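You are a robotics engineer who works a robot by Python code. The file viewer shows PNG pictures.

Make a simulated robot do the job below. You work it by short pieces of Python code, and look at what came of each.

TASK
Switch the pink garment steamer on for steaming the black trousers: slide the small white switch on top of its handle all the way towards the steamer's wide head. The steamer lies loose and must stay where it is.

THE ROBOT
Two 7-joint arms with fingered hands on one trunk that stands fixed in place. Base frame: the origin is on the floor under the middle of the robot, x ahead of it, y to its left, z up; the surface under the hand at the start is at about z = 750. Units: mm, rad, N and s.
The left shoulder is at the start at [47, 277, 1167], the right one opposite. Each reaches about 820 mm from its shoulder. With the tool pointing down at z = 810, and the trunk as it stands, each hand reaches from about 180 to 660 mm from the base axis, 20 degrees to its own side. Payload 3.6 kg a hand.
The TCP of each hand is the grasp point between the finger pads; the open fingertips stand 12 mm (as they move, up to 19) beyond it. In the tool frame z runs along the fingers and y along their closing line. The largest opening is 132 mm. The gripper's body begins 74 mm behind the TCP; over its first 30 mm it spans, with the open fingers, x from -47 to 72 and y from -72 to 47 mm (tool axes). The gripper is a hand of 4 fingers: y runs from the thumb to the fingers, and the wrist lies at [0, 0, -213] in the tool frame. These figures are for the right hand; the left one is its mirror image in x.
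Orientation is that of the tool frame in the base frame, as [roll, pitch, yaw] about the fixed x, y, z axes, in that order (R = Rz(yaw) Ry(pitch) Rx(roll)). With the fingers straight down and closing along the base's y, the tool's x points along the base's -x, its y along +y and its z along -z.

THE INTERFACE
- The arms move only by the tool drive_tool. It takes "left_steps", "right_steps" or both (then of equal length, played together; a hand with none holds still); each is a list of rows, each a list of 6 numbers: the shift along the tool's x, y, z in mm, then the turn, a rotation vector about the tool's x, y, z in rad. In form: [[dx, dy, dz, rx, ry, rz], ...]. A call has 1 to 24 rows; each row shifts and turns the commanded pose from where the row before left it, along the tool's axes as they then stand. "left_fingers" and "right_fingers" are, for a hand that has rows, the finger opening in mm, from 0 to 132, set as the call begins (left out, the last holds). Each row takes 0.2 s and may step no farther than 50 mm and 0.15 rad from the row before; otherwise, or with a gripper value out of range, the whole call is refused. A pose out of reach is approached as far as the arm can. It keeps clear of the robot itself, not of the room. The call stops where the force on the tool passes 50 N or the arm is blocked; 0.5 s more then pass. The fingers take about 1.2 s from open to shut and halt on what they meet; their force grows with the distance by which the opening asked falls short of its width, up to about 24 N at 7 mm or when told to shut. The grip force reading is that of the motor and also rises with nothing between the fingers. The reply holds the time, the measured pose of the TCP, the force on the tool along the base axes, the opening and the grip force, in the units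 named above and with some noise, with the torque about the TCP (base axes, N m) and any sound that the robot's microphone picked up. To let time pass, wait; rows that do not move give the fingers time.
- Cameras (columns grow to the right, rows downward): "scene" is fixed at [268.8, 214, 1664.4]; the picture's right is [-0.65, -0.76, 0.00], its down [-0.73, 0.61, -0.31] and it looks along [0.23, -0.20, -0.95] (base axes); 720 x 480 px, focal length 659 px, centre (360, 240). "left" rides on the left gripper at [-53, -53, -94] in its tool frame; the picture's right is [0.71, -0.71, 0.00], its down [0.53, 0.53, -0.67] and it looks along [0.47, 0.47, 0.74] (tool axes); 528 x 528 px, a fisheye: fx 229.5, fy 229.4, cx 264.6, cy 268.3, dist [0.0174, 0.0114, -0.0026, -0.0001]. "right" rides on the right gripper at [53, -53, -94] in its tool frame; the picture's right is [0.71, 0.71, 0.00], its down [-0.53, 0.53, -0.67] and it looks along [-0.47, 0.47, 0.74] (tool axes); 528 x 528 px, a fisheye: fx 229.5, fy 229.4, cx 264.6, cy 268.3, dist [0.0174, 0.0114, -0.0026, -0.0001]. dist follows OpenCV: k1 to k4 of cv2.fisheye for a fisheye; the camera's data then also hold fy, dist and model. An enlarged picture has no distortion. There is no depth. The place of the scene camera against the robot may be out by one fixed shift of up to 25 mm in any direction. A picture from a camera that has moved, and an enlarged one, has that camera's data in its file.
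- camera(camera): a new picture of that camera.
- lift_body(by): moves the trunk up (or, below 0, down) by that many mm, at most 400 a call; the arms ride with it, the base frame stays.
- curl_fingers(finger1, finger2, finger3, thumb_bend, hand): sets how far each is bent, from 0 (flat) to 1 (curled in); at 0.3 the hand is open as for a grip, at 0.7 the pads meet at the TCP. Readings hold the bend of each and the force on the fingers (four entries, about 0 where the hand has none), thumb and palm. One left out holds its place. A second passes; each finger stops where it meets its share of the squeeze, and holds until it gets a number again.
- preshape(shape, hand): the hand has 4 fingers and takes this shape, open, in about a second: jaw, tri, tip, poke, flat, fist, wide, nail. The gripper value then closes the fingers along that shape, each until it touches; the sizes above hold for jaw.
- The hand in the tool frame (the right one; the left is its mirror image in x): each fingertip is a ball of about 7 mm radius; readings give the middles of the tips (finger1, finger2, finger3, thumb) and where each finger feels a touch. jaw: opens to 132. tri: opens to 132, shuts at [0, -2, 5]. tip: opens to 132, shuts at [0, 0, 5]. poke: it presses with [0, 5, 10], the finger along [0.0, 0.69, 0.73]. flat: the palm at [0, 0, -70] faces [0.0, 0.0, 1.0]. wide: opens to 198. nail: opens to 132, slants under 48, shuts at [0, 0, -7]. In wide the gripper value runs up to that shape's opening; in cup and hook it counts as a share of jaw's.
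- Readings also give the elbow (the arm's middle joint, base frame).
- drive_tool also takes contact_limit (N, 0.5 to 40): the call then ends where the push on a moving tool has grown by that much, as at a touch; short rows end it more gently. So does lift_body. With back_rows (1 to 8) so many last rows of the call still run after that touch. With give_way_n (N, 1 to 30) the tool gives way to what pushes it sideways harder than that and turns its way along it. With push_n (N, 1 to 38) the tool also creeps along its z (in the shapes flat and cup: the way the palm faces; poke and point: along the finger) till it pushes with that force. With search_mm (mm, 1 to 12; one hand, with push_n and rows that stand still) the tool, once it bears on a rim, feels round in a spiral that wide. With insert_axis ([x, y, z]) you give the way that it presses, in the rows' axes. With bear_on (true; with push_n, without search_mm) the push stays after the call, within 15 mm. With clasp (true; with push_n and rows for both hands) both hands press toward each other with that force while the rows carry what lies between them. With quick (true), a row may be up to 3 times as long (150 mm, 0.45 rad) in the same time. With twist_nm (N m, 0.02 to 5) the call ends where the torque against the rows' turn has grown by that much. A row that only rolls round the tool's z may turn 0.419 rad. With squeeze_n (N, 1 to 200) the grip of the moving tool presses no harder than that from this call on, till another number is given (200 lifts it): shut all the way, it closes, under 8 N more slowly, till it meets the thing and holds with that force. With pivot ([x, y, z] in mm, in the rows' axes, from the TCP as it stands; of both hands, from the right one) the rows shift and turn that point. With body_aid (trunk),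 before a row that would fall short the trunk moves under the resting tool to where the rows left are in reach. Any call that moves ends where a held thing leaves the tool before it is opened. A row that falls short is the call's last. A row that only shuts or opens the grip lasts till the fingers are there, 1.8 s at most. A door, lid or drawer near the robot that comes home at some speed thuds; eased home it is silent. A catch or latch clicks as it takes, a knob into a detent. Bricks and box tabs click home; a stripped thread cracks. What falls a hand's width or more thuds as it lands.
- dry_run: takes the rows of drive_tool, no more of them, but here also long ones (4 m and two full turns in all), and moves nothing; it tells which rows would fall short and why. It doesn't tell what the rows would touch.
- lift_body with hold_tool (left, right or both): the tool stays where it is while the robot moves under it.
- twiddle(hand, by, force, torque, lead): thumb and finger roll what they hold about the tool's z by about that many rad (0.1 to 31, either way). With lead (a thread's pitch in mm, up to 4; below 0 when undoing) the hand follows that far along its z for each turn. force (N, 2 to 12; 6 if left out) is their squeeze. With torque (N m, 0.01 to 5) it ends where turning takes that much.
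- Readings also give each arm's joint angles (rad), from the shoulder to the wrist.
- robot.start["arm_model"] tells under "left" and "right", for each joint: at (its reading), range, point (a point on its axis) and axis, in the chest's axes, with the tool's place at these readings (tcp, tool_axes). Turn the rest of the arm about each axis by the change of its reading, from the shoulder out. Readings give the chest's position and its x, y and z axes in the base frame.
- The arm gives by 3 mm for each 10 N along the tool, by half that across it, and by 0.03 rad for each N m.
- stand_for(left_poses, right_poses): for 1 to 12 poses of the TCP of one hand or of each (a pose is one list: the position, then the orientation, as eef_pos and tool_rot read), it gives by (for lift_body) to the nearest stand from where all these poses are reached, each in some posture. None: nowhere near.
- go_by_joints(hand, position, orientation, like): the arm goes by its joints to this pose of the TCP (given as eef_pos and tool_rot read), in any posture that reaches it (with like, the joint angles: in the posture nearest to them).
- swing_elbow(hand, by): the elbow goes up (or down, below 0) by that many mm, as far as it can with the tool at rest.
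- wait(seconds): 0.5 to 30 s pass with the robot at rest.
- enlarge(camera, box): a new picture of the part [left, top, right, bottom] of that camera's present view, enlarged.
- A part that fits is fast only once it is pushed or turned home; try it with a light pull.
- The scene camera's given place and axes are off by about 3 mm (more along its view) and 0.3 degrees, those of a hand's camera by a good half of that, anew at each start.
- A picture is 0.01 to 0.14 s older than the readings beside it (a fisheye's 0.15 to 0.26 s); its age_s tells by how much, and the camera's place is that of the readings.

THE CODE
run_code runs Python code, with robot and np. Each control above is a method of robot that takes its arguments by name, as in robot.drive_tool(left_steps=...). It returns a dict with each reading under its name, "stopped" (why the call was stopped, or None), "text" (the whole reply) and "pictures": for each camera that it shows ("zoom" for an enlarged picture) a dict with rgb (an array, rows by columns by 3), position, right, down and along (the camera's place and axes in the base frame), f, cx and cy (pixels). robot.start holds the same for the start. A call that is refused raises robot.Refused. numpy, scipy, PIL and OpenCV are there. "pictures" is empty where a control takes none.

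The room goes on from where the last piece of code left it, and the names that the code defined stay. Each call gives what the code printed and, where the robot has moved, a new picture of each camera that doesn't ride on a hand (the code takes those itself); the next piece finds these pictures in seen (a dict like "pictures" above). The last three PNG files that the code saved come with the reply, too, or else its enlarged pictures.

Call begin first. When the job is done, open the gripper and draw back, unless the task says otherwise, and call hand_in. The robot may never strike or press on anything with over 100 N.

Request:
begin()

```text
The code runs in /workdir/runs/start0.
time_s: 0.0
left_eef_pos: [510.5, 258.4, 1090.7]
left_tool_rot: [3.141, -0.001, 3.14]
left_contact_force: [0.9, 0.3, -0.2]
left_torque: [-0.01, -0.02, 0.0]
left_opening: 132.1
left_grasp_force: 0.0
left_shape: jaw
left_bend: [0.3, 0.3, 0.3, 0.3]
left_finger forces: [0.0, 0.0, 0.1, 0.1, 0.1, 0.0]
left_fingertips: [[-72.9, -0.2, 5.3], [-0.1, 73.3, 5.2], [72.9, 0.1, 4.6], [-0.1, -73.0, 4.2]]
left_joint angles: [1.538, 0.984, -1.012, 1.475, -1.452, 1.866, -0.724]
left_elbow: [306.4, 444.5, 1217.9]
right_eef_pos: [405.3, -104.2, 1074.4]
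right_tool_rot: [3.141, -0.001, -3.141]
right_contact_force: [0.3, 0.3, -0.6]
right_torque: [0.01, -0.02, 0.02]
right_opening: 131.7
right_grasp_force: 0.1
right_shape: jaw
right_bend: [0.3, 0.3, 0.3, 0.3]
right_finger forces: [0.0, 0.0, 0.0, 0.0, 0.0, 0.1]
right_fingertips: [[71.7, -0.6, 4.0], [0.4, 72.6, 5.1], [-72.1, -0.2, 4.9], [-0.6, -73.4, 4.5]]
right_joint angles: [1.532, 0.703, -0.922, 1.817, 1.716, -1.892, -0.117]
right_elbow: [342.7, -370.2, 1192.9]
trunk travel left (down, up): [-425.0, 251.0]
chest position: [7.1, 0.1, 1147.3]
chest axes: [[0.9996, -0.0002, -0.0296], [0.0002, 1.0, 0.0], [0.0296, 0.0, 0.9996]]
at 0 s; pictures: scene
```

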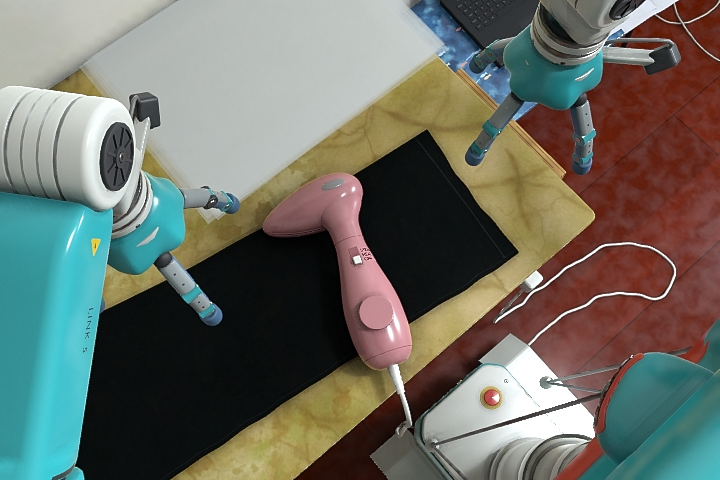

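```python
from PIL import Image
import json
print({k:(v if k not in('pictures','text','arm_model') else None) for k,v in robot.start.items()})
z=robot.enlarge(camera='scene',box=[320,215,400,295])
Image.fromarray(z['pictures']['zoom']['rgb']).save('z1.png')
print({k:v for k,v in z['pictures']['zoom'].items() if k!='rgb'})
z2=robot.enlarge(camera='scene',box=[240,160,460,380])
Image.fromarray(z2['pictures']['zoom']['rgb']).save('z2.png')
l=robot.camera(camera='left');r=robot.camera(camera='right')
Image.fromarray(np.hstack([l['pictures']['left']['rgb'],r['pictures']['right']['rgb']])).save('lr.png')
for p in (l['pictures']['left'],r['pictures']['right'],robot.start['pictures']['scene']):
    print({k:v for k,v in p.items() if k!='rgb'})
```

```text
{'stopped': None, 'text': None, 'time_s': 0.0, 'left_eef_pos': [510.5, 258.4, 1090.7], 'left_tool_rot': [3.141, -0.001, 3.14], 'left_contact_force': [0.9, 0.3, -0.2], 'left_torque': [-0.01, -0.02, 0.0], 'left_opening': 132.1, 'left_grasp_force': 0.0, 'left_shape': 'jaw', 'left_bend': [0.3, 0.3, 0.3, 0.3], 'left_finger forces': [0.0, 0.0, 0.1, 0.1, 0.1, 0.0], 'left_fingertips': [[-72.9, -0.2, 5.3], [-0.1, 73.3, 5.2], [72.9, 0.1, 4.6], [-0.1, -73.0, 4.2]], 'left_joint angles': [1.538, 0.984, -1.012, 1.475, -1.452, 1.866, -0.724], 'left_elbow': [306.4, 444.5, 1217.9], 'right_eef_pos': [405.3, -104.2, 1074.4], 'right_tool_rot': [3.141, -0.001, -3.141], 'right_contact_force': [0.3, 0.3, -0.6], 'right_torque': [0.01, -0.02, 0.02], 'right_opening': 131.7, 'right_grasp_force': 0.1, 'right_shape': 'jaw', 'right_bend': [0.3, 0.3, 0.3, 0.3], 'right_finger forces': [0.0, 0.0, 0.0, 0.0, 0.0, 0.1], 'right_fingertips': [[71.7, -0.6, 4.0], [0.4, 72.6, 5.1], [-72.1, -0.2, 4.9], [-0.6, -73.4, 4.5]], 'right_joint angles': [1.532, 0.703, -0.922,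 1.817, 1.716, -1.892, -0.117], 'right_elbow': [342.7, -370.2, 1192.9], 'trunk travel left (down, up)': [-425.0, 251.0], 'chest position': [7.1, 0.1, 1147.3], 'chest axes': [[0.9996, -0.0002, -0.0296], [0.0002, 1.0, 0.0], [0.0296, 0.0, 0.9996]], 'pictures': None, 'arm_model': None}
{'position': array([ 268.8,  214. , 1664.4]), 'right': array([-0.6453, -0.7639,  0.    ]), 'down': array([-0.7273,  0.6145, -0.3057]), 'along': array([ 0.2335, -0.1973, -0.9521]), 'f': 3956.4, 'cx': 360.0, 'cy': 150.0, 'age_s': 0.022}
{'position': array([ 564.1,  204.7, 1184.7]), 'right': array([-7.075e-01, -7.067e-01,  2.000e-04]), 'down': array([-0.5253,  0.5262,  0.6687]), 'along': array([-0.4726,  0.4731, -0.7436]), 'f': 229.5, 'cx': 264.6, 'cy': 268.3, 'fy': 229.4, 'dist': array([ 0.0174,  0.0114, -0.0026, -0.0001]), 'model': 'fisheye', 'age_s': 0.185}
{'position': array([ 351.1, -157.4, 1168.1]), 'right': array([-0.7077,  0.7065,  0.0008]), 'down': array([0.5261, 0.5263, 0.668 ]), 'along': array([ 0.4714,  0.4732, -0.7441]), 'f': 229.5, 'cx': 264.6, 'cy': 268.3, 'fy': 229.4, 'dist': array([ 0.0174,  0.0114, -0.0026, -0.0001]), 'model': 'fisheye', 'age_s': 0.165}
{'position': array([ 268.8,  214. , 1664.4]), 'right': array([-0.6453, -0.7639,  0.    ]), 'down': array([-0.7273,  0.6145, -0.3057]), 'along': array([ 0.2335, -0.1973, -0.9521]), 'f': 659.4, 'cx': 360.0, 'cy': 240.0, 'age_s': 0.022}
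at 0 s; pictures: z1.png, z2.png, lr.png
```

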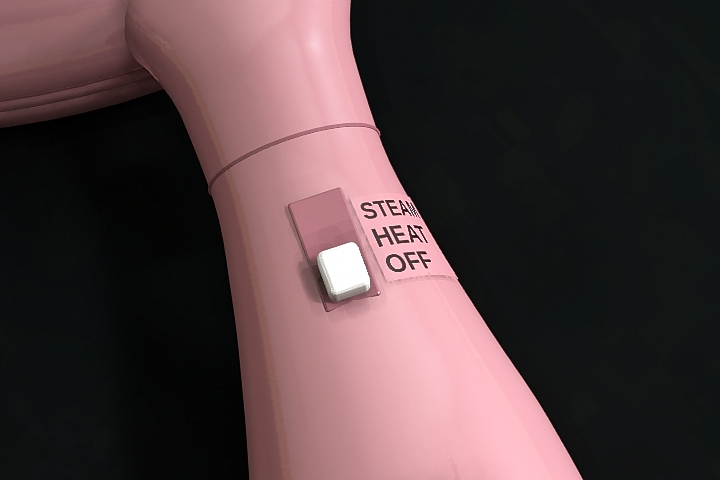

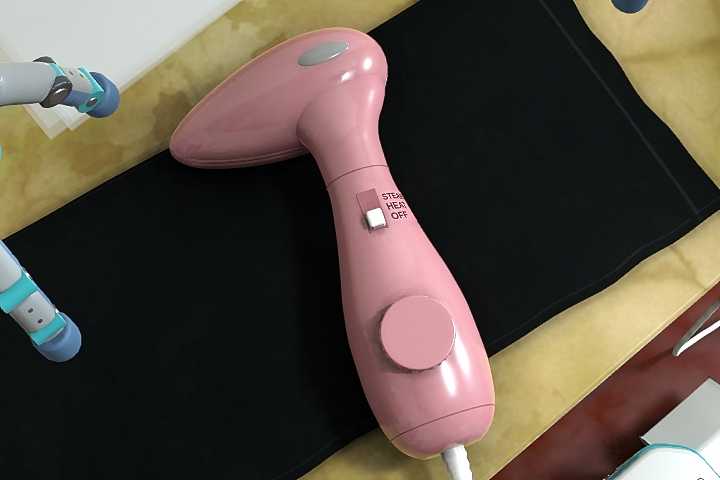

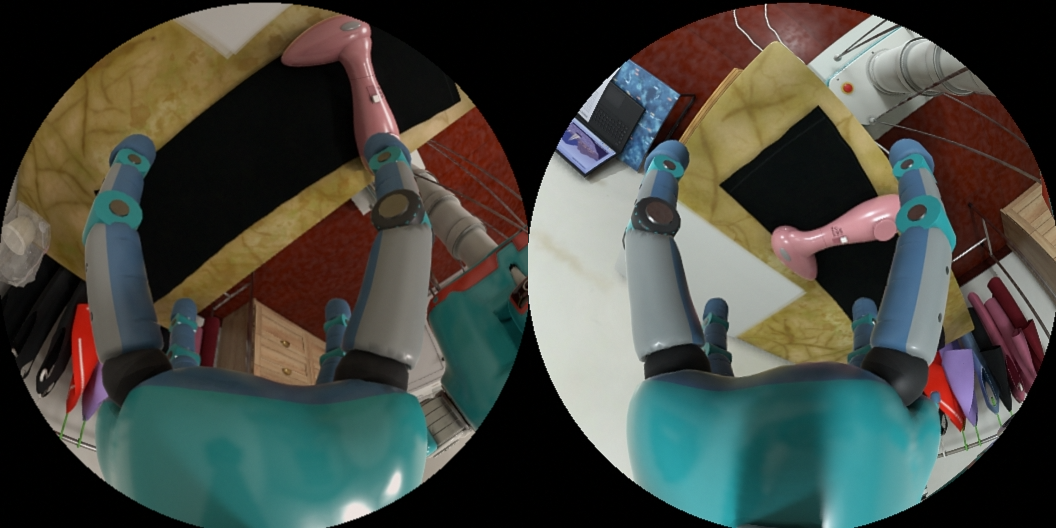

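```python
zl=robot.enlarge(camera='left',box=[335,55,415,135])['pictures']['zoom']
zr=robot.enlarge(camera='right',box=[270,195,350,275])['pictures']['zoom']
Image.fromarray(zl['rgb']).save('zl.png');Image.fromarray(zr['rgb']).save('zr.png')
for p in (zl,zr): print({k:v for k,v in p.items() if k!='rgb'},p['rgb'].shape)
zs=z['pictures']['zoom'];zs2=z2['pictures']['zoom']
print(robot.start['arm_model'])
```

```text
{'position': array([ 564.1,  204.7, 1184.7]), 'right': array([-7.075e-01, -7.067e-01,  2.000e-04]), 'down': array([-0.5253,  0.5262,  0.6687]), 'along': array([-0.4726,  0.4731, -0.7436]), 'f': 563.8, 'cx': -156.3, 'cy': 907.8, 'age_s': 0.185} (528, 528, 3)
{'position': array([ 351.1, -157.4, 1168.1]), 'right': array([-0.7077,  0.7065,  0.0008]), 'down': array([0.5261, 0.5263, 0.668 ]), 'along': array([ 0.4714,  0.4732, -0.7441]), 'f': 1392.7, 'cx': -32.9, 'cy': 483.3, 'age_s': 0.165} (528, 528, 3)
{'left': {'at': [1.53798, 0.98419, -1.01264, 1.47445, -1.45246, 1.86611, -0.72414], 'range': [[-1.15192, 2.96706], [-0.40143, 2.56563], [-2.56563, 2.56563], [0.03491, 2.51327], [-2.86234, 2.86234], [-2.00713, 2.00713], [-3.00197, 3.00197]], 'point': [[18.8, 214.6, 1.5], [38.9, 276.8, 20.1], [111.4, 334.1, 35.4], [296.6, 444.9, 79.6], [375.1, 398.7, 112.1], [497.5, 258.4, 172.7], [499.1, 258.4, 117.7]], 'axis': [[0.0003, -0.9553, -0.2955], [0.0319, -0.2954, 0.9549], [-0.7743, -0.6114, -0.1633], [0.3077, -0.1383, -0.9414], [-0.6249, 0.7167, -0.3096], [0.7488, 0.6624, 0.022], [-0.0294, 0.0001, 0.9996]], 'slides': [False, False, False, False, False, False, False], 'tcp': [503.7, 258.4, -40.1], 'tool_axes': [[-0.9996, 0.0001, -0.0294], [0.0001, 1.0, -0.0001], [0.0294, -0.0001, -0.9996]]}, 'right': {'at': [1.53188, 0.70302, -0.92136, 1.81706, 1.71531, -1.89211, -0.11729],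 'range': [[-1.15192, 2.96706], [-0.40143, 2.56563], [-2.56563, 2.56563], [0.03491, 2.51327], [-2.86234, 2.86234], [-2.00713, 2.00713], [-3.00197, 3.00197]], 'point': [[18.8, -214.6, 1.5], [38.9, -276.9, 20.0], [124.9, -313.0, 27.7], [335.4, -371.6, 55.9], [373.1, -289.4, 90.1], [392.9, -104.9, 152.6], [394.5, -104.9, 97.6]], 'axis': [[-0.0003, -0.9553, 0.2955], [-0.038, -0.2953, -0.9547], [0.9191, -0.3853, 0.0826], [-0.207, -0.2936, 0.9333], [0.1011, 0.9424, 0.3189], [0.9928, -0.1164, 0.0292], [0.0294, 0.0, -0.9996]], 'slides': [False, False, False, False, False, False, False], 'tcp': [399.2, -104.9, -60.2], 'tool_axes': [[-0.9996, -0.0007, -0.0294], [-0.0007, 1.0, -0.0001], [0.0294, 0.0, -0.9996]]}}
at 0 s; pictures: zl.png, zr.png
```

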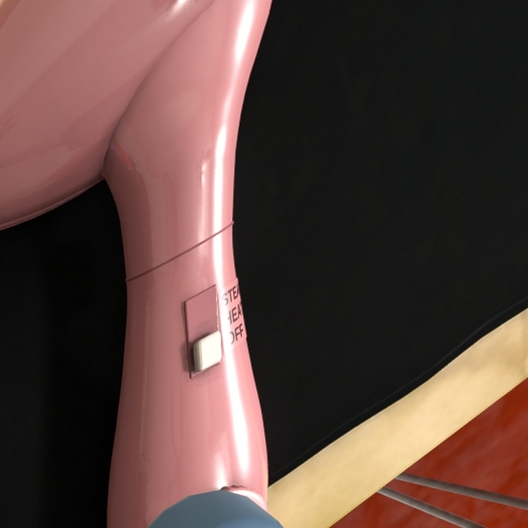

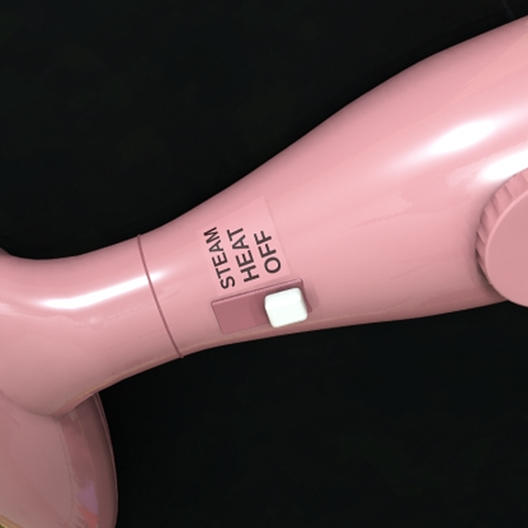

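```python
import cv2
from scipy.spatial.transform import Rotation as Rot
np.set_printoptions(precision=1,suppress=True,linewidth=160)
def ray(p,u,v):
    if p.get('model')=='fisheye':
        K=np.array([[p['f'],0,p['cx']],[0,p['fy'],p['cy']],[0,0,1.]])
        x,y=cv2.fisheye.undistortPoints(np.array([[[u,v]]],float),K,np.array(p['dist']))[0,0]
    else:
        x=(u-p['cx'])/p['f'];y=(v-p['cy'])/p['f']
    d=x*np.array(p['right'])+y*np.array(p['down'])+np.array(p['along'])
    return np.array(p['position'],float),d/np.linalg.norm(d)
def tri(*obs):
    A=np.zeros((3,3));b=np.zeros(3);rs=[ray(*o) for o in obs]
    for o,d in rs:
        M=np.eye(3)-np.outer(d,d);A+=M;b+=M@o
    X=np.linalg.solve(A,b)
    return X,np.array([np.linalg.norm(np.cross(X-o,d)) for o,d in rs])
def atz(p,u,v,z):
    o,d=ray(p,u,v);return o+d*(z-o[2])/d[2]
def proj(p,X):
    q=np.array(X,float)-p['position'];c=np.array([q@p['right'],q@p['down'],q@p['along']])
    if p.get('model')=='fisheye':
        r=np.hypot(c[0],c[1]);th=np.arctan2(r,c[2]);k=p['dist']
        td=th*(1+k[0]*th**2+k[1]*th**4+k[2]*th**6+k[3]*th**8)
        return np.array([p['cx']+p['f']*td*c[0]/r,p['cy']+p['fy']*td*c[1]/r])
    return np.array([p['cx']+p['f']*c[0]/c[2],p['cy']+p['f']*c[1]/c[2]])
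print('knob',tri((zl,209,352),(zr,288,308)),tri((zl,209,352),(zr,288,308),(zs,347,268)))
print('track far L',tri((zl,185,299),(zr,221,333)),tri((zl,185,299),(zr,221,333),(zs,288,205)))
print('track far R',tri((zl,216,285),(zr,212,302)),tri((zl,216,285),(zr,212,302),(zs,340,187)))
print('track near L',tri((zl,191,378),(zs,327,311)))
print('track near R',tri((zr,303,279),(zs,381,293)))
for n,(u,v),h in [('cap',(418,333),830),('butt',(450,450),790),('headtip',(172,148),790),('headback',(385,60),790),('gray',(323,53),830),('neckL',(328,188),790),('neckR',(387,168),790),('wideL',(347,335),790),('wideR',(480,330),790)]:
    print(n,atz(zs2,u,v,h))
sc=robot.start['pictures']['scene'];pl=l['pictures']['left'];pr=r['pictures']['right']
print('trouser corner',tri((sc,428,130),(pr,721-528,185)),tri((sc,518,254),(pr,819-528,106)))
```

```text
knob (array([454.7,  77.1, 824.4]), array([3.7, 3.7])) (array([454.1,  70.6, 829.5]), array([7.7, 6.2, 9.7]))
track far L (array([477.2,  75.3, 817. ]), array([3.7, 3.7])) (array([476.1,  69.2, 821.5]), array([7.3, 6. , 9.2]))
track far R (array([471.8,  64. , 817.4]), array([3.7, 3.7])) (array([471.1,  57.9, 822.1]), array([7.2, 6.2, 9.3]))
track near L (array([452.1,  73.3, 809.5]), array([6.5, 6.5]))
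track near R (array([440. ,  61.5, 843.1]), array([2.5, 2.5]))
cap [384.9  88.  830. ]
butt [323.9 113.8 790. ]
headtip [583.8 124.2 790. ]
headback [542.1 -19.6 790. ]
gray [558.2  17.6 830. ]
neckL [498.4  64.8 790. ]
neckR [484.4  27.4 790. ]
wideL [417.7 116.2 790. ]
wideR [367.2  51.6 790. ]
trouser corner (array([ 541.8, -148.1,  796.9]), array([4.7, 4.7])) (array([ 328.6, -121.5,  787.5]), array([1.8, 1.8]))
at 0 s; pictures: none, as the robot has not moved
```

```python
S={'r':robot.start}
def upd(r):
    S['r']=r;return r
def pose(h):
    r=S['r'];return np.array(r[h+'_eef_pos'],float),Rot.from_euler('xyz',r[h+'_tool_rot']).as_matrix()
def rows_to(h,P,R=None,step=30,astep=0.12,n=None,start=None):
    p0,R0=start if start is not None else pose(h)
    if R is None:R=R0
    P=np.array(P,float);rv=Rot.from_matrix(R0.T@R).as_rotvec()
    if n is None:n=int(max(1,np.ceil(np.linalg.norm(P-p0)/step),np.ceil(np.linalg.norm(rv)/astep)))
    rows=[];Rc=R0
    for i in range(n):
        rows.append([float(x) for x in list(Rc.T@(P-p0)/n)+list(rv/n)]);Rc=Rc@Rot.from_rotvec(rv/n).as_matrix()
    return rows
def rep(r,h):
    print(h,'t',r['time_s'],'stop',r['stopped'],'pos',r[h+'_eef_pos'],'rot',r[h+'_tool_rot'],'F',r[h+'_contact_force'],'open',r[h+'_opening'],'grip',r[h+'_grasp_force'],'ff',r[h+'_finger forces'])
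    for k in r:
        if 'sound' in k or 'touch' in k: print('  ',k,r[k])
def move(h,P,R=None,step=30,astep=0.12,**kw):
    rows=rows_to(h,P,R,step,astep)
    for i in range(0,len(rows),24):
        r=upd(robot.drive_tool(**{h+'_steps':rows[i:i+24]},**kw))
        if r['stopped']:break
    rep(r,h);return r
def Rdown(yaw):
    return Rot.from_euler('z',yaw).as_matrix()@np.diag([-1.,1,-1])
def cam(h):
    return robot.camera(camera=h)['pictures'][h]
def zoomat(h,X,half=40,name=None):
    p=cam(h);u,v=proj(p,X)
    W,H=p['rgb'].shape[1],p['rgb'].shape[0]
    u=int(np.clip(u,half,W-half));v=int(np.clip(v,half,H-half))
    zz=robot.enlarge(camera=h,box=[u-half,v-half,u+half,v+half])['pictures']['zoom']
    if name: Image.fromarray(zz['rgb']).save(name)
    return p,zz
K0=np.array([455,77,824.])
r=move('right',[440,10,930],Rdown(0))
robot.wait(seconds=0.5)
p1,z1=zoomat('right',K0,45,'a1.png');Image.fromarray(p1['rgb']).save('a0.png')
print(r['text'])
```

```text
right t 2.5 stop None pos [439.7, 10.3, 930.3] rot [3.141, -0.001, -3.141] F [0.9, 0.1, 0.6] open 131.7 grip 0.0 ff [0.1, 0.1, 0.0, 0.0, 0.1, 0.0]
time_s: 2.5
left_eef_pos: [510.6, 258.7, 1090.7]
left_tool_rot: [3.141, -0.001, 3.14]
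left_contact_force: [0.6, -0.5, 1.0]
left_torque: [-0.03, 0.0, -0.01]
left_opening: 132.1
left_grasp_force: 0.0
left_shape: jaw
left_bend: [0.3, 0.3, 0.3, 0.3]
left_finger forces: [0.1, 0.2, 0.1, 0.1, 0.1, 0.0]
left_fingertips: [[-72.9, -0.2, 5.3], [-0.1, 73.3, 5.2], [72.9, 0.1, 4.6], [-0.1, -73.0, 4.2]]
left_joint angles: [1.532, 0.983, -1.007, 1.473, -1.456, 1.869, -0.724]
left_elbow: [306.8, 445.3, 1218.0]
right_eef_pos: [439.7, 10.3, 930.3]
right_tool_rot: [3.141, -0.001, -3.141]
right_contact_force: [0.9, 0.1, 0.6]
right_torque: [-0.02, 0.01, 0.0]
right_opening: 131.7
right_grasp_force: 0.0
right_shape: jaw
right_bend: [0.3, 0.3, 0.3, 0.3]
right_finger forces: [0.1, 0.1, 0.0, 0.0, 0.1, 0.0]
right_fingertips: [[71.7, -0.6, 4.0], [0.4, 72.6, 5.1], [-72.1, -0.2, 4.9], [-0.6, -73.4, 4.5]]
right_joint angles: [1.517, 0.351, -1.257, 1.461, 1.506, -1.574, -0.176]
right_elbow: [358.8, -268.7, 1148.6]
right joints allow a turn about the tool's z of: [3.142, -2.793]
trunk travel left (down, up): [-425.0, 251.0]
chest position: [7.3, -0.5, 1149.2]
chest axes: [[0.9996, -0.0002, -0.0293], [0.0002, 1.0, -0.0001], [0.0293, 0.0001, 0.9996]]
at 3 s; pictures: scene, a1.png, a0.png
```

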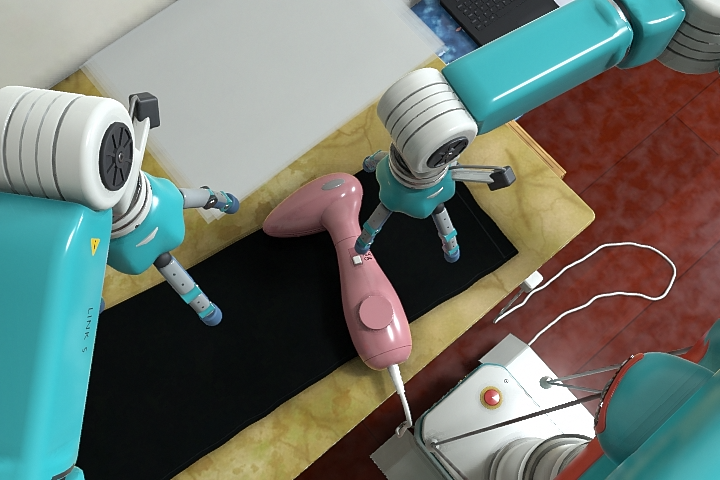

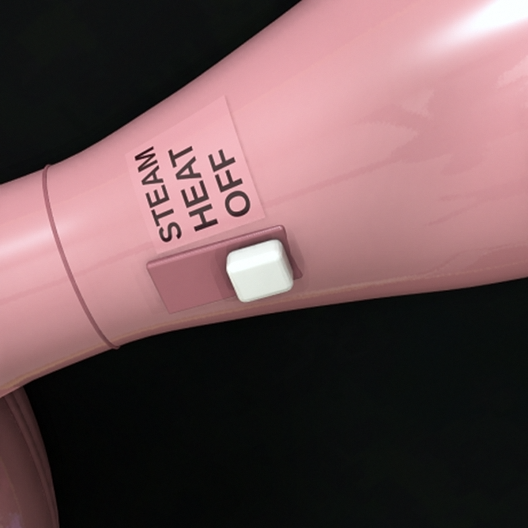

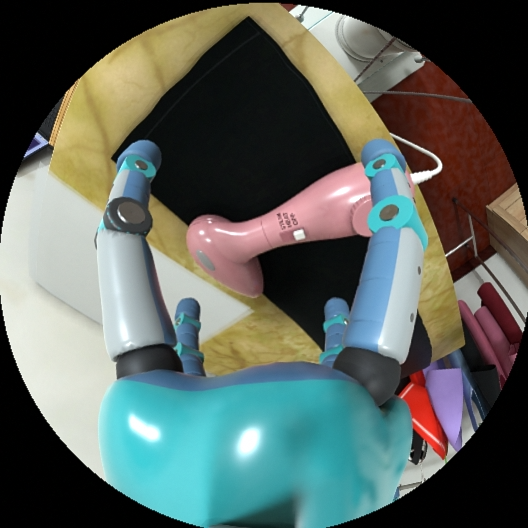

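```python
r=move('right',[420,70,920],Rdown(0))
robot.wait(seconds=0.5)
p2,z2_=zoomat('right',K0,45,'b1.png')
r=move('right',[420,-150,980],Rdown(0))
r=move('left',[440,170,930],Rdown(0))
robot.wait(seconds=0.5)
p3,z3=zoomat('left',K0,45,'b2.png')
Image.fromarray(np.hstack([p2['rgb'],p3['rgb']])).save('b0.png')
```

```text
right t 4.1 stop None pos [420.1, 68.5, 921.6] rot [3.141, -0.001, -3.141] F [-0.9, 0.7, -0.2] open 131.7 grip 0.1 ff [0.0, 0.0, 0.1, 0.0, 0.0, 0.0]
right t 6.7 stop None pos [418.3, -148.8, 979.2] rot [3.139, -0.001, -3.139] F [0.4, -0.5, 0.2] open 131.7 grip 0.0 ff [0.0, 0.0, 0.1, 0.0, 0.1, 0.1]
left t 9.1 stop None pos [440.4, 169.1, 932.1] rot [3.141, -0.001, 3.14] F [0.5, -0.1, -0.1] open 132.1 grip 0.1 ff [0.0, 0.0, 0.1, 0.1, 0.0, 0.1]
at 10 s; pictures: scene, b1.png, b2.png, b0.png
```

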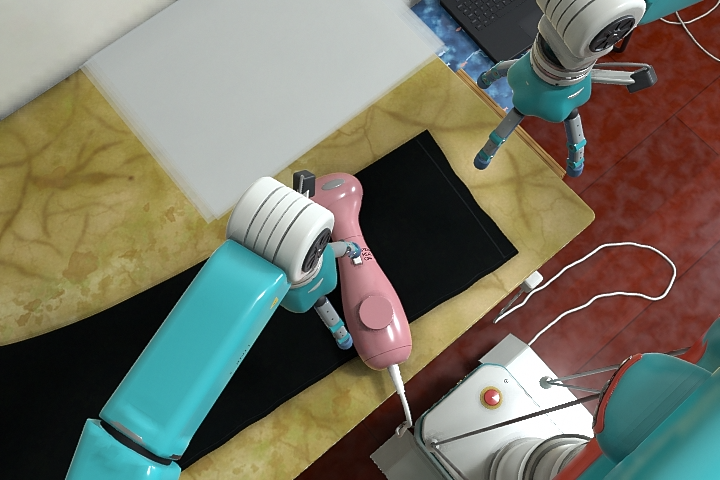

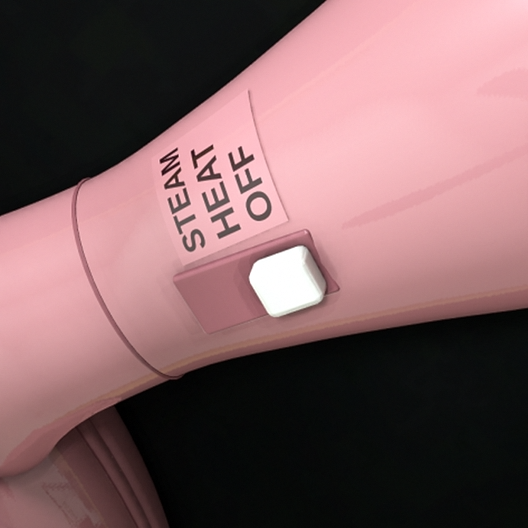

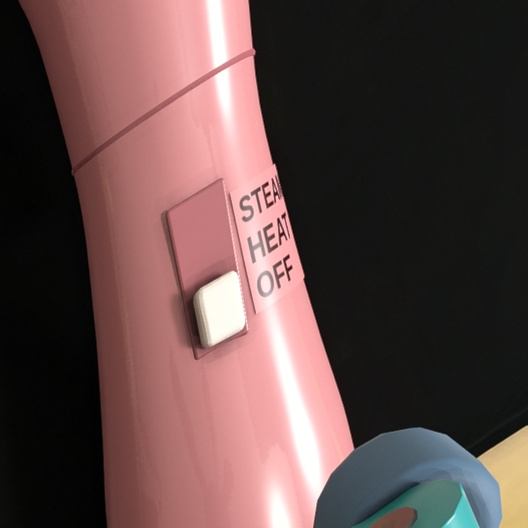

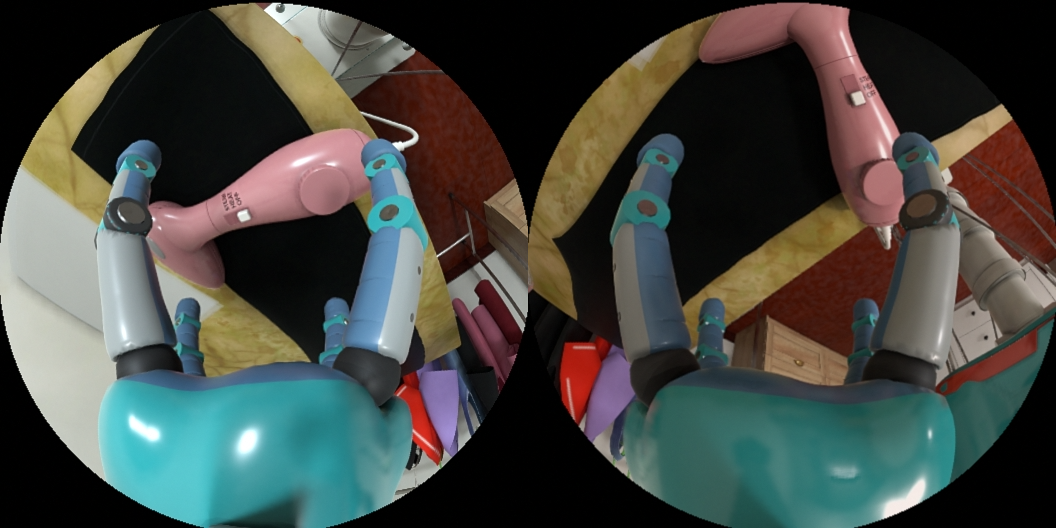

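```python
pts={
'farL':[(z1,168,312),(z2_,208,334),(z3,165,213)],
'farR':[(z1,148,263),(z2_,174,278),(z3,222,179)],
'nearR':[(z1,283,226),(z2_,308,230),(z3,247,333)],
'nearL':[(z1,302,277),(z2_,340,290),(z3,197,359)],
'knobtop':[(z1,262,278),(z2_,286,283),(z3,222,308)],
'labelNL':[(z1,265,219),(z2_,288,221),(z3,255,314)],
}
T={}
for k,o in pts.items():
    T[k]=tri(*o)[0];print(k,tri(*o),'right only',tri(*o[:2]))
d=(T['farL']+T['farR']-T['nearL']-T['nearR'])/2;w=(T['farL']-T['farR']+T['nearL']-T['nearR'])/2
print(d,np.linalg.norm(d),np.degrees(np.arctan2(d[1],d[0])),w,np.cross(d,w)/np.linalg.norm(np.cross(d,w))*100)
print('cap',tri((p2,323,189),(p3,882-528,182)))
print('headtip',tri((p1,259,297),(p2,219,287),(p3,700-528,53)))
print('trouser corner',tri((p1,111,158),(p2,73,150),(pr,721-528,185)),tri((p1,250,17),(pr,819-528,106)))
```

```text
farL (array([477.5,  76.3, 813.5]), array([2.1, 1.9, 3.8])) right only (array([476.2,  77.7, 813.1]), array([0.4, 0.4]))
farR (array([472.6,  64.4, 813.8]), array([2.4, 1.8, 4.1])) right only (array([470.8,  65.5, 814.1]), array([0.5, 0.5]))
nearR (array([446.6,  74.2, 817.8]), array([1.9, 1.7, 3.6])) right only (array([445.2,  75.4, 818. ]), array([0.3, 0.3]))
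nearL (array([451.1,  85.9, 818. ]), array([1.9, 1.9, 3.7])) right only (array([449.9,  87.5, 817.5]), array([0.3, 0.3]))
knobtop (array([455.4,  77.3, 822.3]), array([2.3, 1.8, 4. ])) right only (array([452.9,  77.6, 824.5]), array([0.1, 0.1]))
labelNL (array([448.2,  70.9, 817.2]), array([1.9, 1.7, 3.6])) right only (array([446.7,  72. , 817.4]), array([0.2, 0.2]))
[26.2 -9.8 -4.3] 28.324773285763808 -20.40015617575718 [ 4.7 11.8 -0. ] [14.3 -5.4 98.8]
cap (array([382.4, 106.4, 824.8]), array([1., 1.]))
headtip (array([588.5, 141.7, 785.5]), array([4.4, 3.2, 6.9]))
trouser corner (array([ 557.2, -145.8,  759. ]), array([2.4, 2.2, 1.3])) (array([ 329.3, -118.6,  759.3]), array([0.5, 0.5]))
at 10 s; pictures: none, as the robot has not moved
```

```python
hd=np.radians(-20.4);A=np.array([np.cos(hd),np.sin(hd),0]);B=np.array([-np.sin(hd),np.cos(hd),0]);Z=np.array([0,0,1.])
O=np.array([455.,77.3,0])
def projN(p,X):
    q=X-p['position'];c=np.stack([q@p['right'],q@p['down'],q@p['along']],-1)
    if p.get('model')=='fisheye':
        r=np.hypot(c[...,0],c[...,1])+1e-9;th=np.arctan2(r,c[...,2]);k=p['dist']
        td=th*(1+k[0]*th**2+k[1]*th**4+k[2]*th**6+k[3]*th**8)
        return np.stack([p['cx']+p['f']*td*c[...,0]/r,p['cy']+p['fy']*td*c[...,1]/r],-1)
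    return np.stack([p['cx']+p['f']*c[...,0]/c[...,2],p['cy']+p['f']*c[...,1]/c[...,2]],-1)
# scene camera shift
obs=[((288,205),T['farL']),((340,187),T['farR']),((327,311),T['nearL']),((381,293),T['nearR'])]
sh=np.mean([X-(lambda o,d:o+d*((X-o)@d))(*ray(zs,*uv)) for uv,X in obs],0);print('scene shift',sh)
def ortho(p,z,name=None,s=(-180,170),t=(-90,130),sc_=2):
    ss,tt=np.meshgrid(np.arange(s[0],s[1],1/sc_),np.arange(t[1],t[0],-1/sc_))
    X=O+ss[...,None]*A+tt[...,None]*B+z*Z
    uv=projN(p,X).astype(np.float32)
    im=cv2.remap(p['rgb'],uv[...,0],uv[...,1],cv2.INTER_CUBIC)
    for a in range(s[0],s[1],20):
        cv2.line(im,(int((a-s[0])*sc_),0),(int((a-s[0])*sc_),im.shape[0]),(0,160,0),1);cv2.putText(im,str(a),(int((a-s[0])*sc_),10),0,0.33,(255,255,0))
    for a in range(-80,t[1],20):
        cv2.line(im,(0,int((t[1]-a)*sc_)),(im.shape[1],int((t[1]-a)*sc_)),(0,160,0),1);cv2.putText(im,str(a),(0,int((t[1]-a)*sc_)),0,0.33,(255,255,0))
    return im
zs2c=dict(zs2);zs2c['position']=zs2['position']+sh
ims=[ortho(p,790) for p in (zs2c,p1,p2,p3)]
Image.fromarray(np.vstack([np.hstack(ims[:2]),np.hstack(ims[2:])])).save('o.png')
r=upd(robot.preshape(shape='poke',hand='right'));print(r['right_fingertips'],r['right_bend'])
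Image.fromarray(cam('right')['rgb']).save('pk.png')
```

```text
scene shift [-0.3 17.1 -3.2]
[[17.0, 0.5, -24.0], [-0.2, 18.4, -26.4], [-16.4, 0.5, -25.9], [0.1, 1.1, 4.4]] [0.76, 0.77, 0.77, 0.9]
at 11 s; pictures: scene, o.png, pk.png
```

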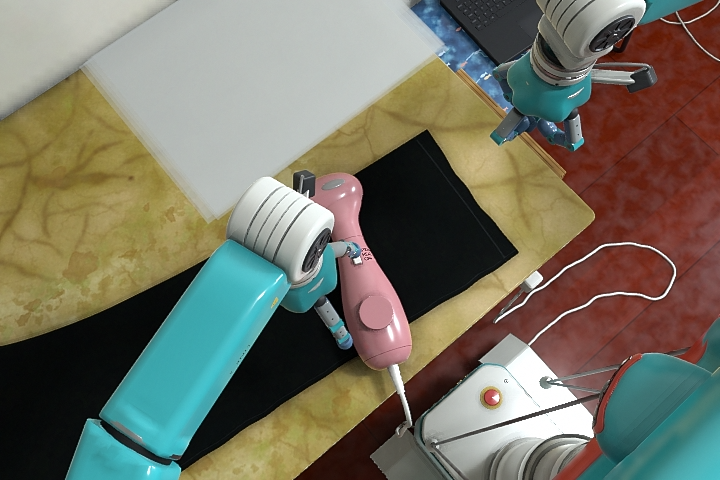

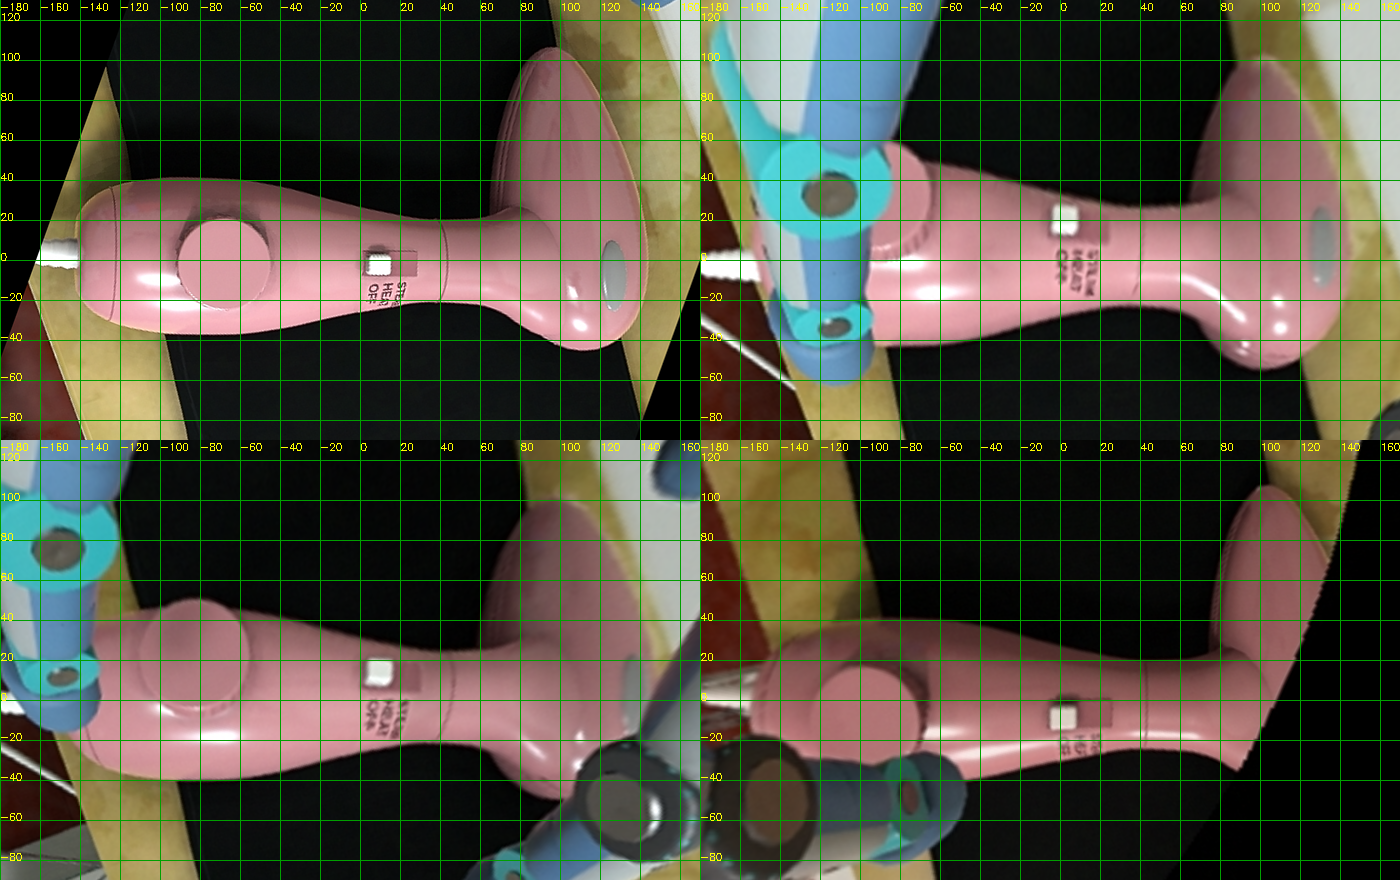

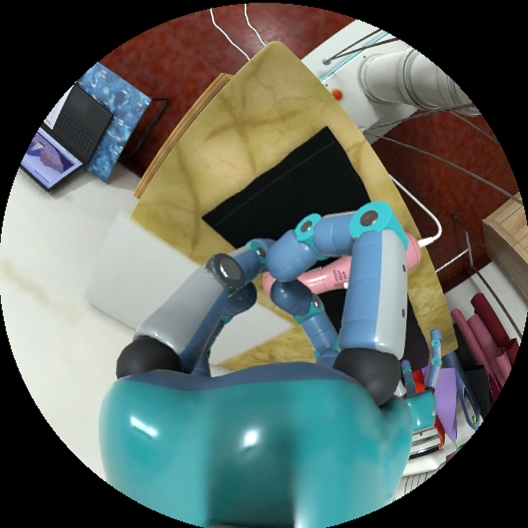

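```python
def W(s,t,z): return O+s*A+t*B+z*Z
def stz(X): return np.array([(X-O)@A,(X-O)@B,X[2]])
def tips(h):
    p,R=pose(h);return np.array([p+R@np.array(t) for t in S['r'][h+'_fingertips']])
RL=Rot.from_rotvec(A*np.radians(-10)).as_matrix()@Rdown(hd+np.radians(135))
RR=Rot.from_rotvec(A*np.radians(15)).as_matrix()@Rdown(hd)
GL=W(-98,1,795)-RL[:,2]*3
PR=W(-16,0,827)-RR@np.array([0,73,5.])
print(GL,PR,'cam left',stz(GL+RL@np.array([-53,-53,-94])))
r=upd(robot.preshape(shape='jaw',hand='right'))
pre=GL-RL[:,2]*110
rows=rows_to('left',pre,RL,step=30,astep=0.13);rows2=rows_to('left',GL,RL,n=3,start=(pre,RL))
print(len(rows));print(robot.dry_run(left_steps=rows+rows2)['text'])
e=lambda P,R:[float(x) for x in list(P)+list(Rot.from_matrix(R).as_euler('xyz'))]
print(robot.stand_for(left_poses=[e(GL,RL)],right_poses=[e(PR,RR)])['text'])
```

```text
[363.7 112.9 798. ] [415.   15.6 812.9] cam left [-98.   91.7 877.5]
16
every row is in reach
left fingertips at the last pose, as now bent (base frame): [[332.0, 178.0, 784.0], [297.0, 82.0, 802.0], [394.0, 47.0, 802.0], [429.0, 142.0, 784.0]]
by: 0.0
at 12 s; pictures: scene
```

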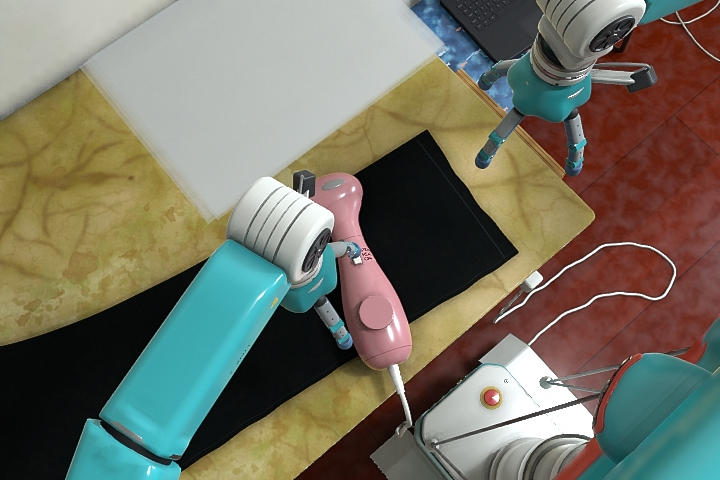

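```python
r=move('left',pre,RL,astep=0.13)
upd(robot.wait(seconds=0.5))
p4=cam('left');p5,z5=zoomat('right',W(-70,0,830),70)
Image.fromarray(np.hstack([p4['rgb'],z5['rgb']])).save('c0.png')
Image.fromarray(ortho(p4,795)).save('c1.png')
print([stz(x) for x in tips('left')],S['r']['left_joint angles'],S['r']['left_elbow'])
```

```text
left t 15.8 stop None pos [369.8, 130.8, 906.6] rot [3.019, -0.125, -1.13] F [-0.6, -0.1, 0.5] open 132.1 grip 0.1 ff [0.1, 0.0, 0.1, 0.0, 0.0, 0.1]
[array([-150. ,   70.4,  892.8]), array([-150.3,  -31.4,  910.9]), array([-47. , -31. , 911.7]), array([-47.1,  70.8, 894.1])] [1.222, 0.881, -1.157, 2.072, -1.628, 1.438, 1.838] [308.1, 447.5, 1116.5]
at 16 s; pictures: scene, c0.png, c1.png
```

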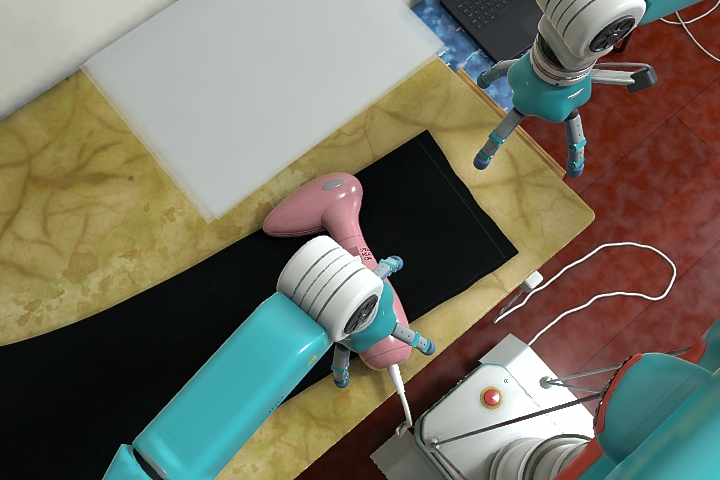

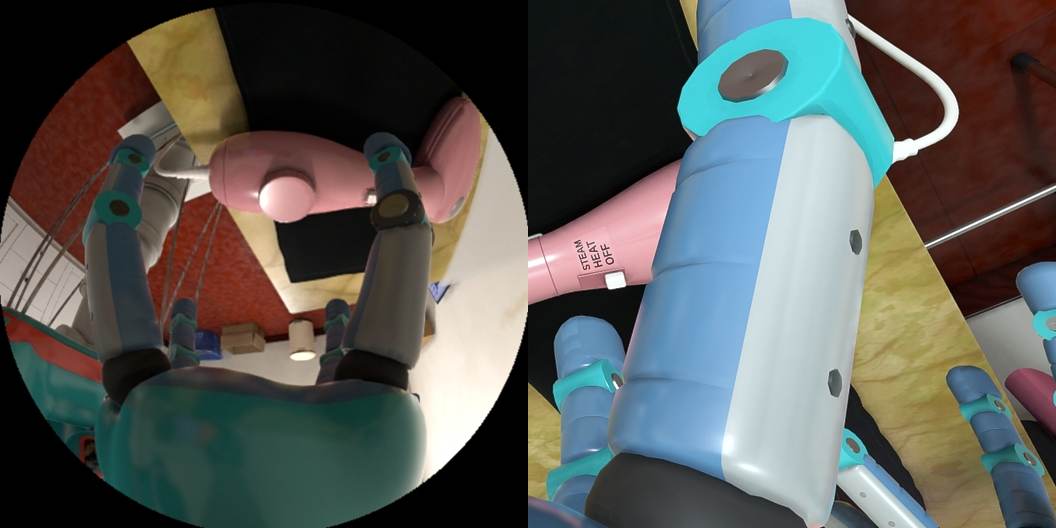

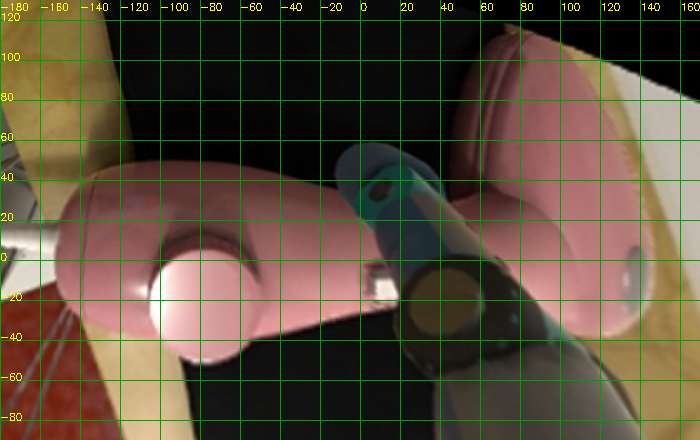

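```python
X,res=tri((p4,287,197),(p3,354,182));print(stz(X),res)
ref_scene=robot.start['pictures']['scene']
GL=W(-95,3,795)-RL[:,2]*3
r=move('left',GL-RL[:,2]*45,RL)
r=move('left',GL,RL,step=8,contact_limit=4)
upd(robot.wait(seconds=0.5))
p4b=cam('left');p5,z5=zoomat('right',W(-70,0,830),70)
Image.fromarray(np.hstack([p4b['rgb'],z5['rgb']])).save('c0.png')
print([stz(x) for x in tips('left')])
```

```text
[-80.2  -0.3 820.4] [0.9 0.9]
left t 17.3 stop None pos [368.3, 120.7, 842.9] rot [3.016, -0.122, -1.133] F [0.0, 0.2, 0.5] open 132.1 grip 0.2 ff [0.1, 0.0, 0.0, 0.0, 0.0, 0.0]
left t 19.5 stop None pos [368.0, 115.7, 796.2] rot [3.016, -0.122, -1.133] F [0.0, -0.2, -0.4] open 132.1 grip 0.0 ff [0.0, 0.0, 0.1, 0.0, 0.0, 0.0]
[array([-146.3,   55.6,  782.2]), array([-146.7,  -46.2,  800.3]), array([-43.3, -45.9, 801. ]), array([-43.3,  55.9, 783.5])]
at 20 s; pictures: scene, c0.png
```

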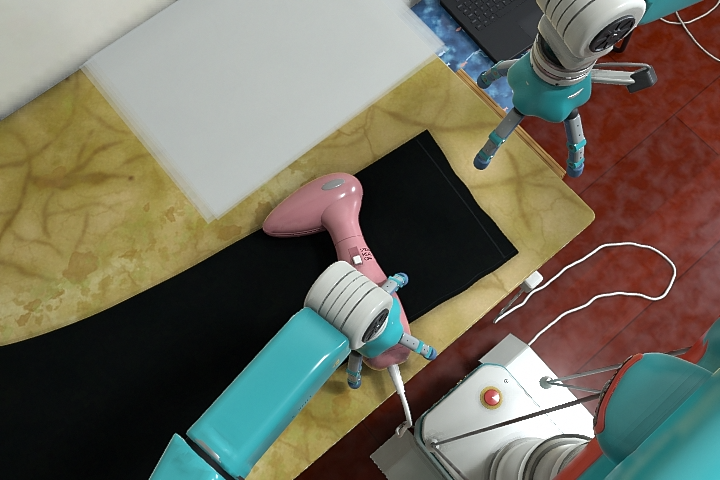

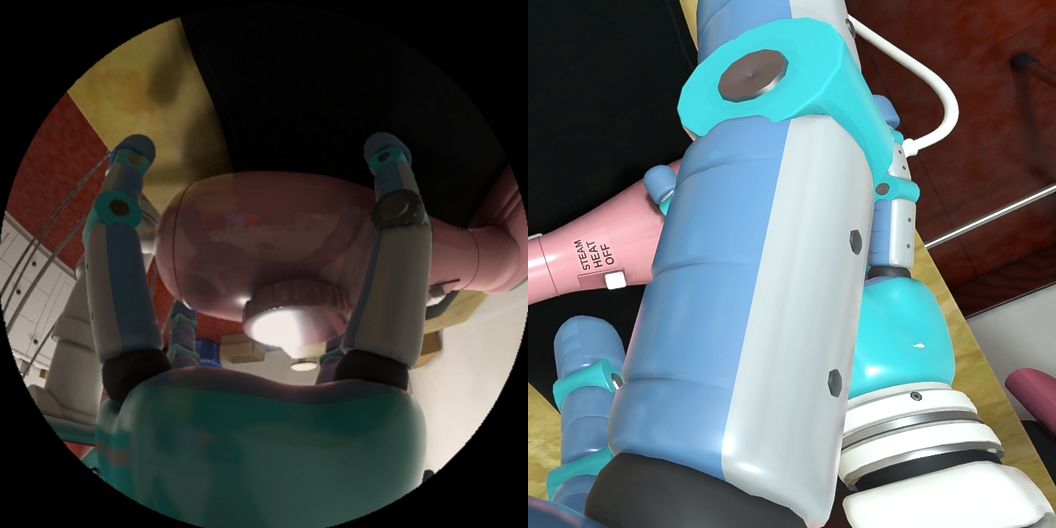

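```python
X,res=tri((p4,287,197),(p4b,292,327));print(stz(X),res)
def scz(name=None,box=[240,160,460,380]):
    q=robot.enlarge(camera='scene',box=box)['pictures']['zoom']
    if name:Image.fromarray(q['rgb']).save(name)
    return q
r=upd(robot.drive_tool(left_steps=[[0]*6]*6,left_fingers=60,squeeze_n=6));rep(r,'left')
r=upd(robot.wait(seconds=1.5));rep(r,'left');print(r['left_bend'],[stz(x) for x in tips('left')])
print(r['text'])
q=scz();Image.fromarray(np.hstack([q['rgb'],(q['rgb']//2+zs2['rgb']//2)])).save('d0.png')
p4c=cam('left');Image.fromarray(p4c['rgb']).save('d1.png')
```

```text
[-83.4  13.5 842. ] [0.2 0.2]
left t 22.0 stop None pos [367.9, 115.5, 796.6] rot [3.019, -0.124, -1.135] F [-2.3, -1.3, -1.3] open 95.2 grip 6.0 ff [5.4, 4.5, 5.6, 0.1, 3.2, 0.1]
   left_touch [[-46.6, 1.3, 5.5], [-2.3, 45.0, 6.6], [53.6, -2.7, 3.9], [2.8, -53.9, 6.7]]
left t 23.5 stop None pos [367.9, 115.5, 796.6] rot [3.019, -0.124, -1.135] F [-1.1, -1.8, -0.2] open 94.7 grip 6.3 ff [5.5, 4.6, 5.9, 0.1, 3.3, 0.0]
   left_touch [[-46.5, 1.6, 5.0], [-2.6, 44.9, 5.8], [53.8, -2.6, 2.9], [3.0, -54.3, 7.4]]
[0.43, 0.44, 0.39, 0.42] [array([-131.4,   40.6,  784.6]), array([-130.1,  -29.4,  796.5]), array([-54.8, -35.4, 799.1]), array([-53.6,  44.8, 783.9])]
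time_s: 23.5
left_eef_pos: [367.9, 115.5, 796.6]
left_tool_rot: [3.019, -0.124, -1.135]
left_contact_force: [-1.1, -1.8, -0.2]
left_mean force: [-1.52, -1.04, 0.08]
left_torque: [0.02, 0.01, -0.08]
left_opening: 94.7
left_grasp_force: 6.3
left_shape: jaw
left_bend: [0.43, 0.44, 0.39, 0.42]
left_finger forces: [5.5, 4.6, 5.9, 0.1, 3.3, 0.0]
left_fingertips: [[-51.7, -0.1, 5.7], [-0.5, 49.1, 6.1], [57.1, 0.3, 4.7], [0.2, -58.2, 5.8]]
left_touch: [[-46.5, 1.6, 5.0], [-2.6, 44.9, 5.8], [53.8, -2.6, 2.9], [3.0, -54.3, 7.4]]
left_joint angles: [1.065, 0.747, -1.297, 1.93, -1.868, 1.309, 1.796]
left_elbow: [302.0, 423.9, 1052.3]
right_eef_pos: [418.2, -148.9, 979.3]
right_tool_rot: [3.141, -0.001, -3.141]
right_contact_force: [0.8, -0.4, 0.1]
right_mean force: [0.06, 0.01, -0.05]
right_torque: [-0.04, -0.01, -0.03]
right_opening: 131.0
right_grasp_force: 0.0
right_shape: jaw
right_bend: [0.3, 0.3, 0.3, 0.3]
right_finger forces: [0.1, 0.1, 0.1, 0.0, 0.1, 0.0]
right_fingertips: [[73.2, 0.5, 4.6], [-0.5, 73.7, 4.3], [-72.9, 0.0, 4.9], [-0.6, -73.2, 5.0]]
right_joint angles: [1.438, 0.864, -1.152, 1.913, 1.623, -1.637, -0.229]
right_elbow: [323.2, -422.9, 1174.3]
trunk travel left (down, up): [-425.0, 251.0]
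chest position: [6.7, -0.7, 1145.8]
chest axes: [[0.9995, 0.0, -0.03], [0.0, 1.0, 0.0001], [0.03, -0.0001, 0.9995]]
at 24 s; pictures: scene, d0.png, d1.png
```

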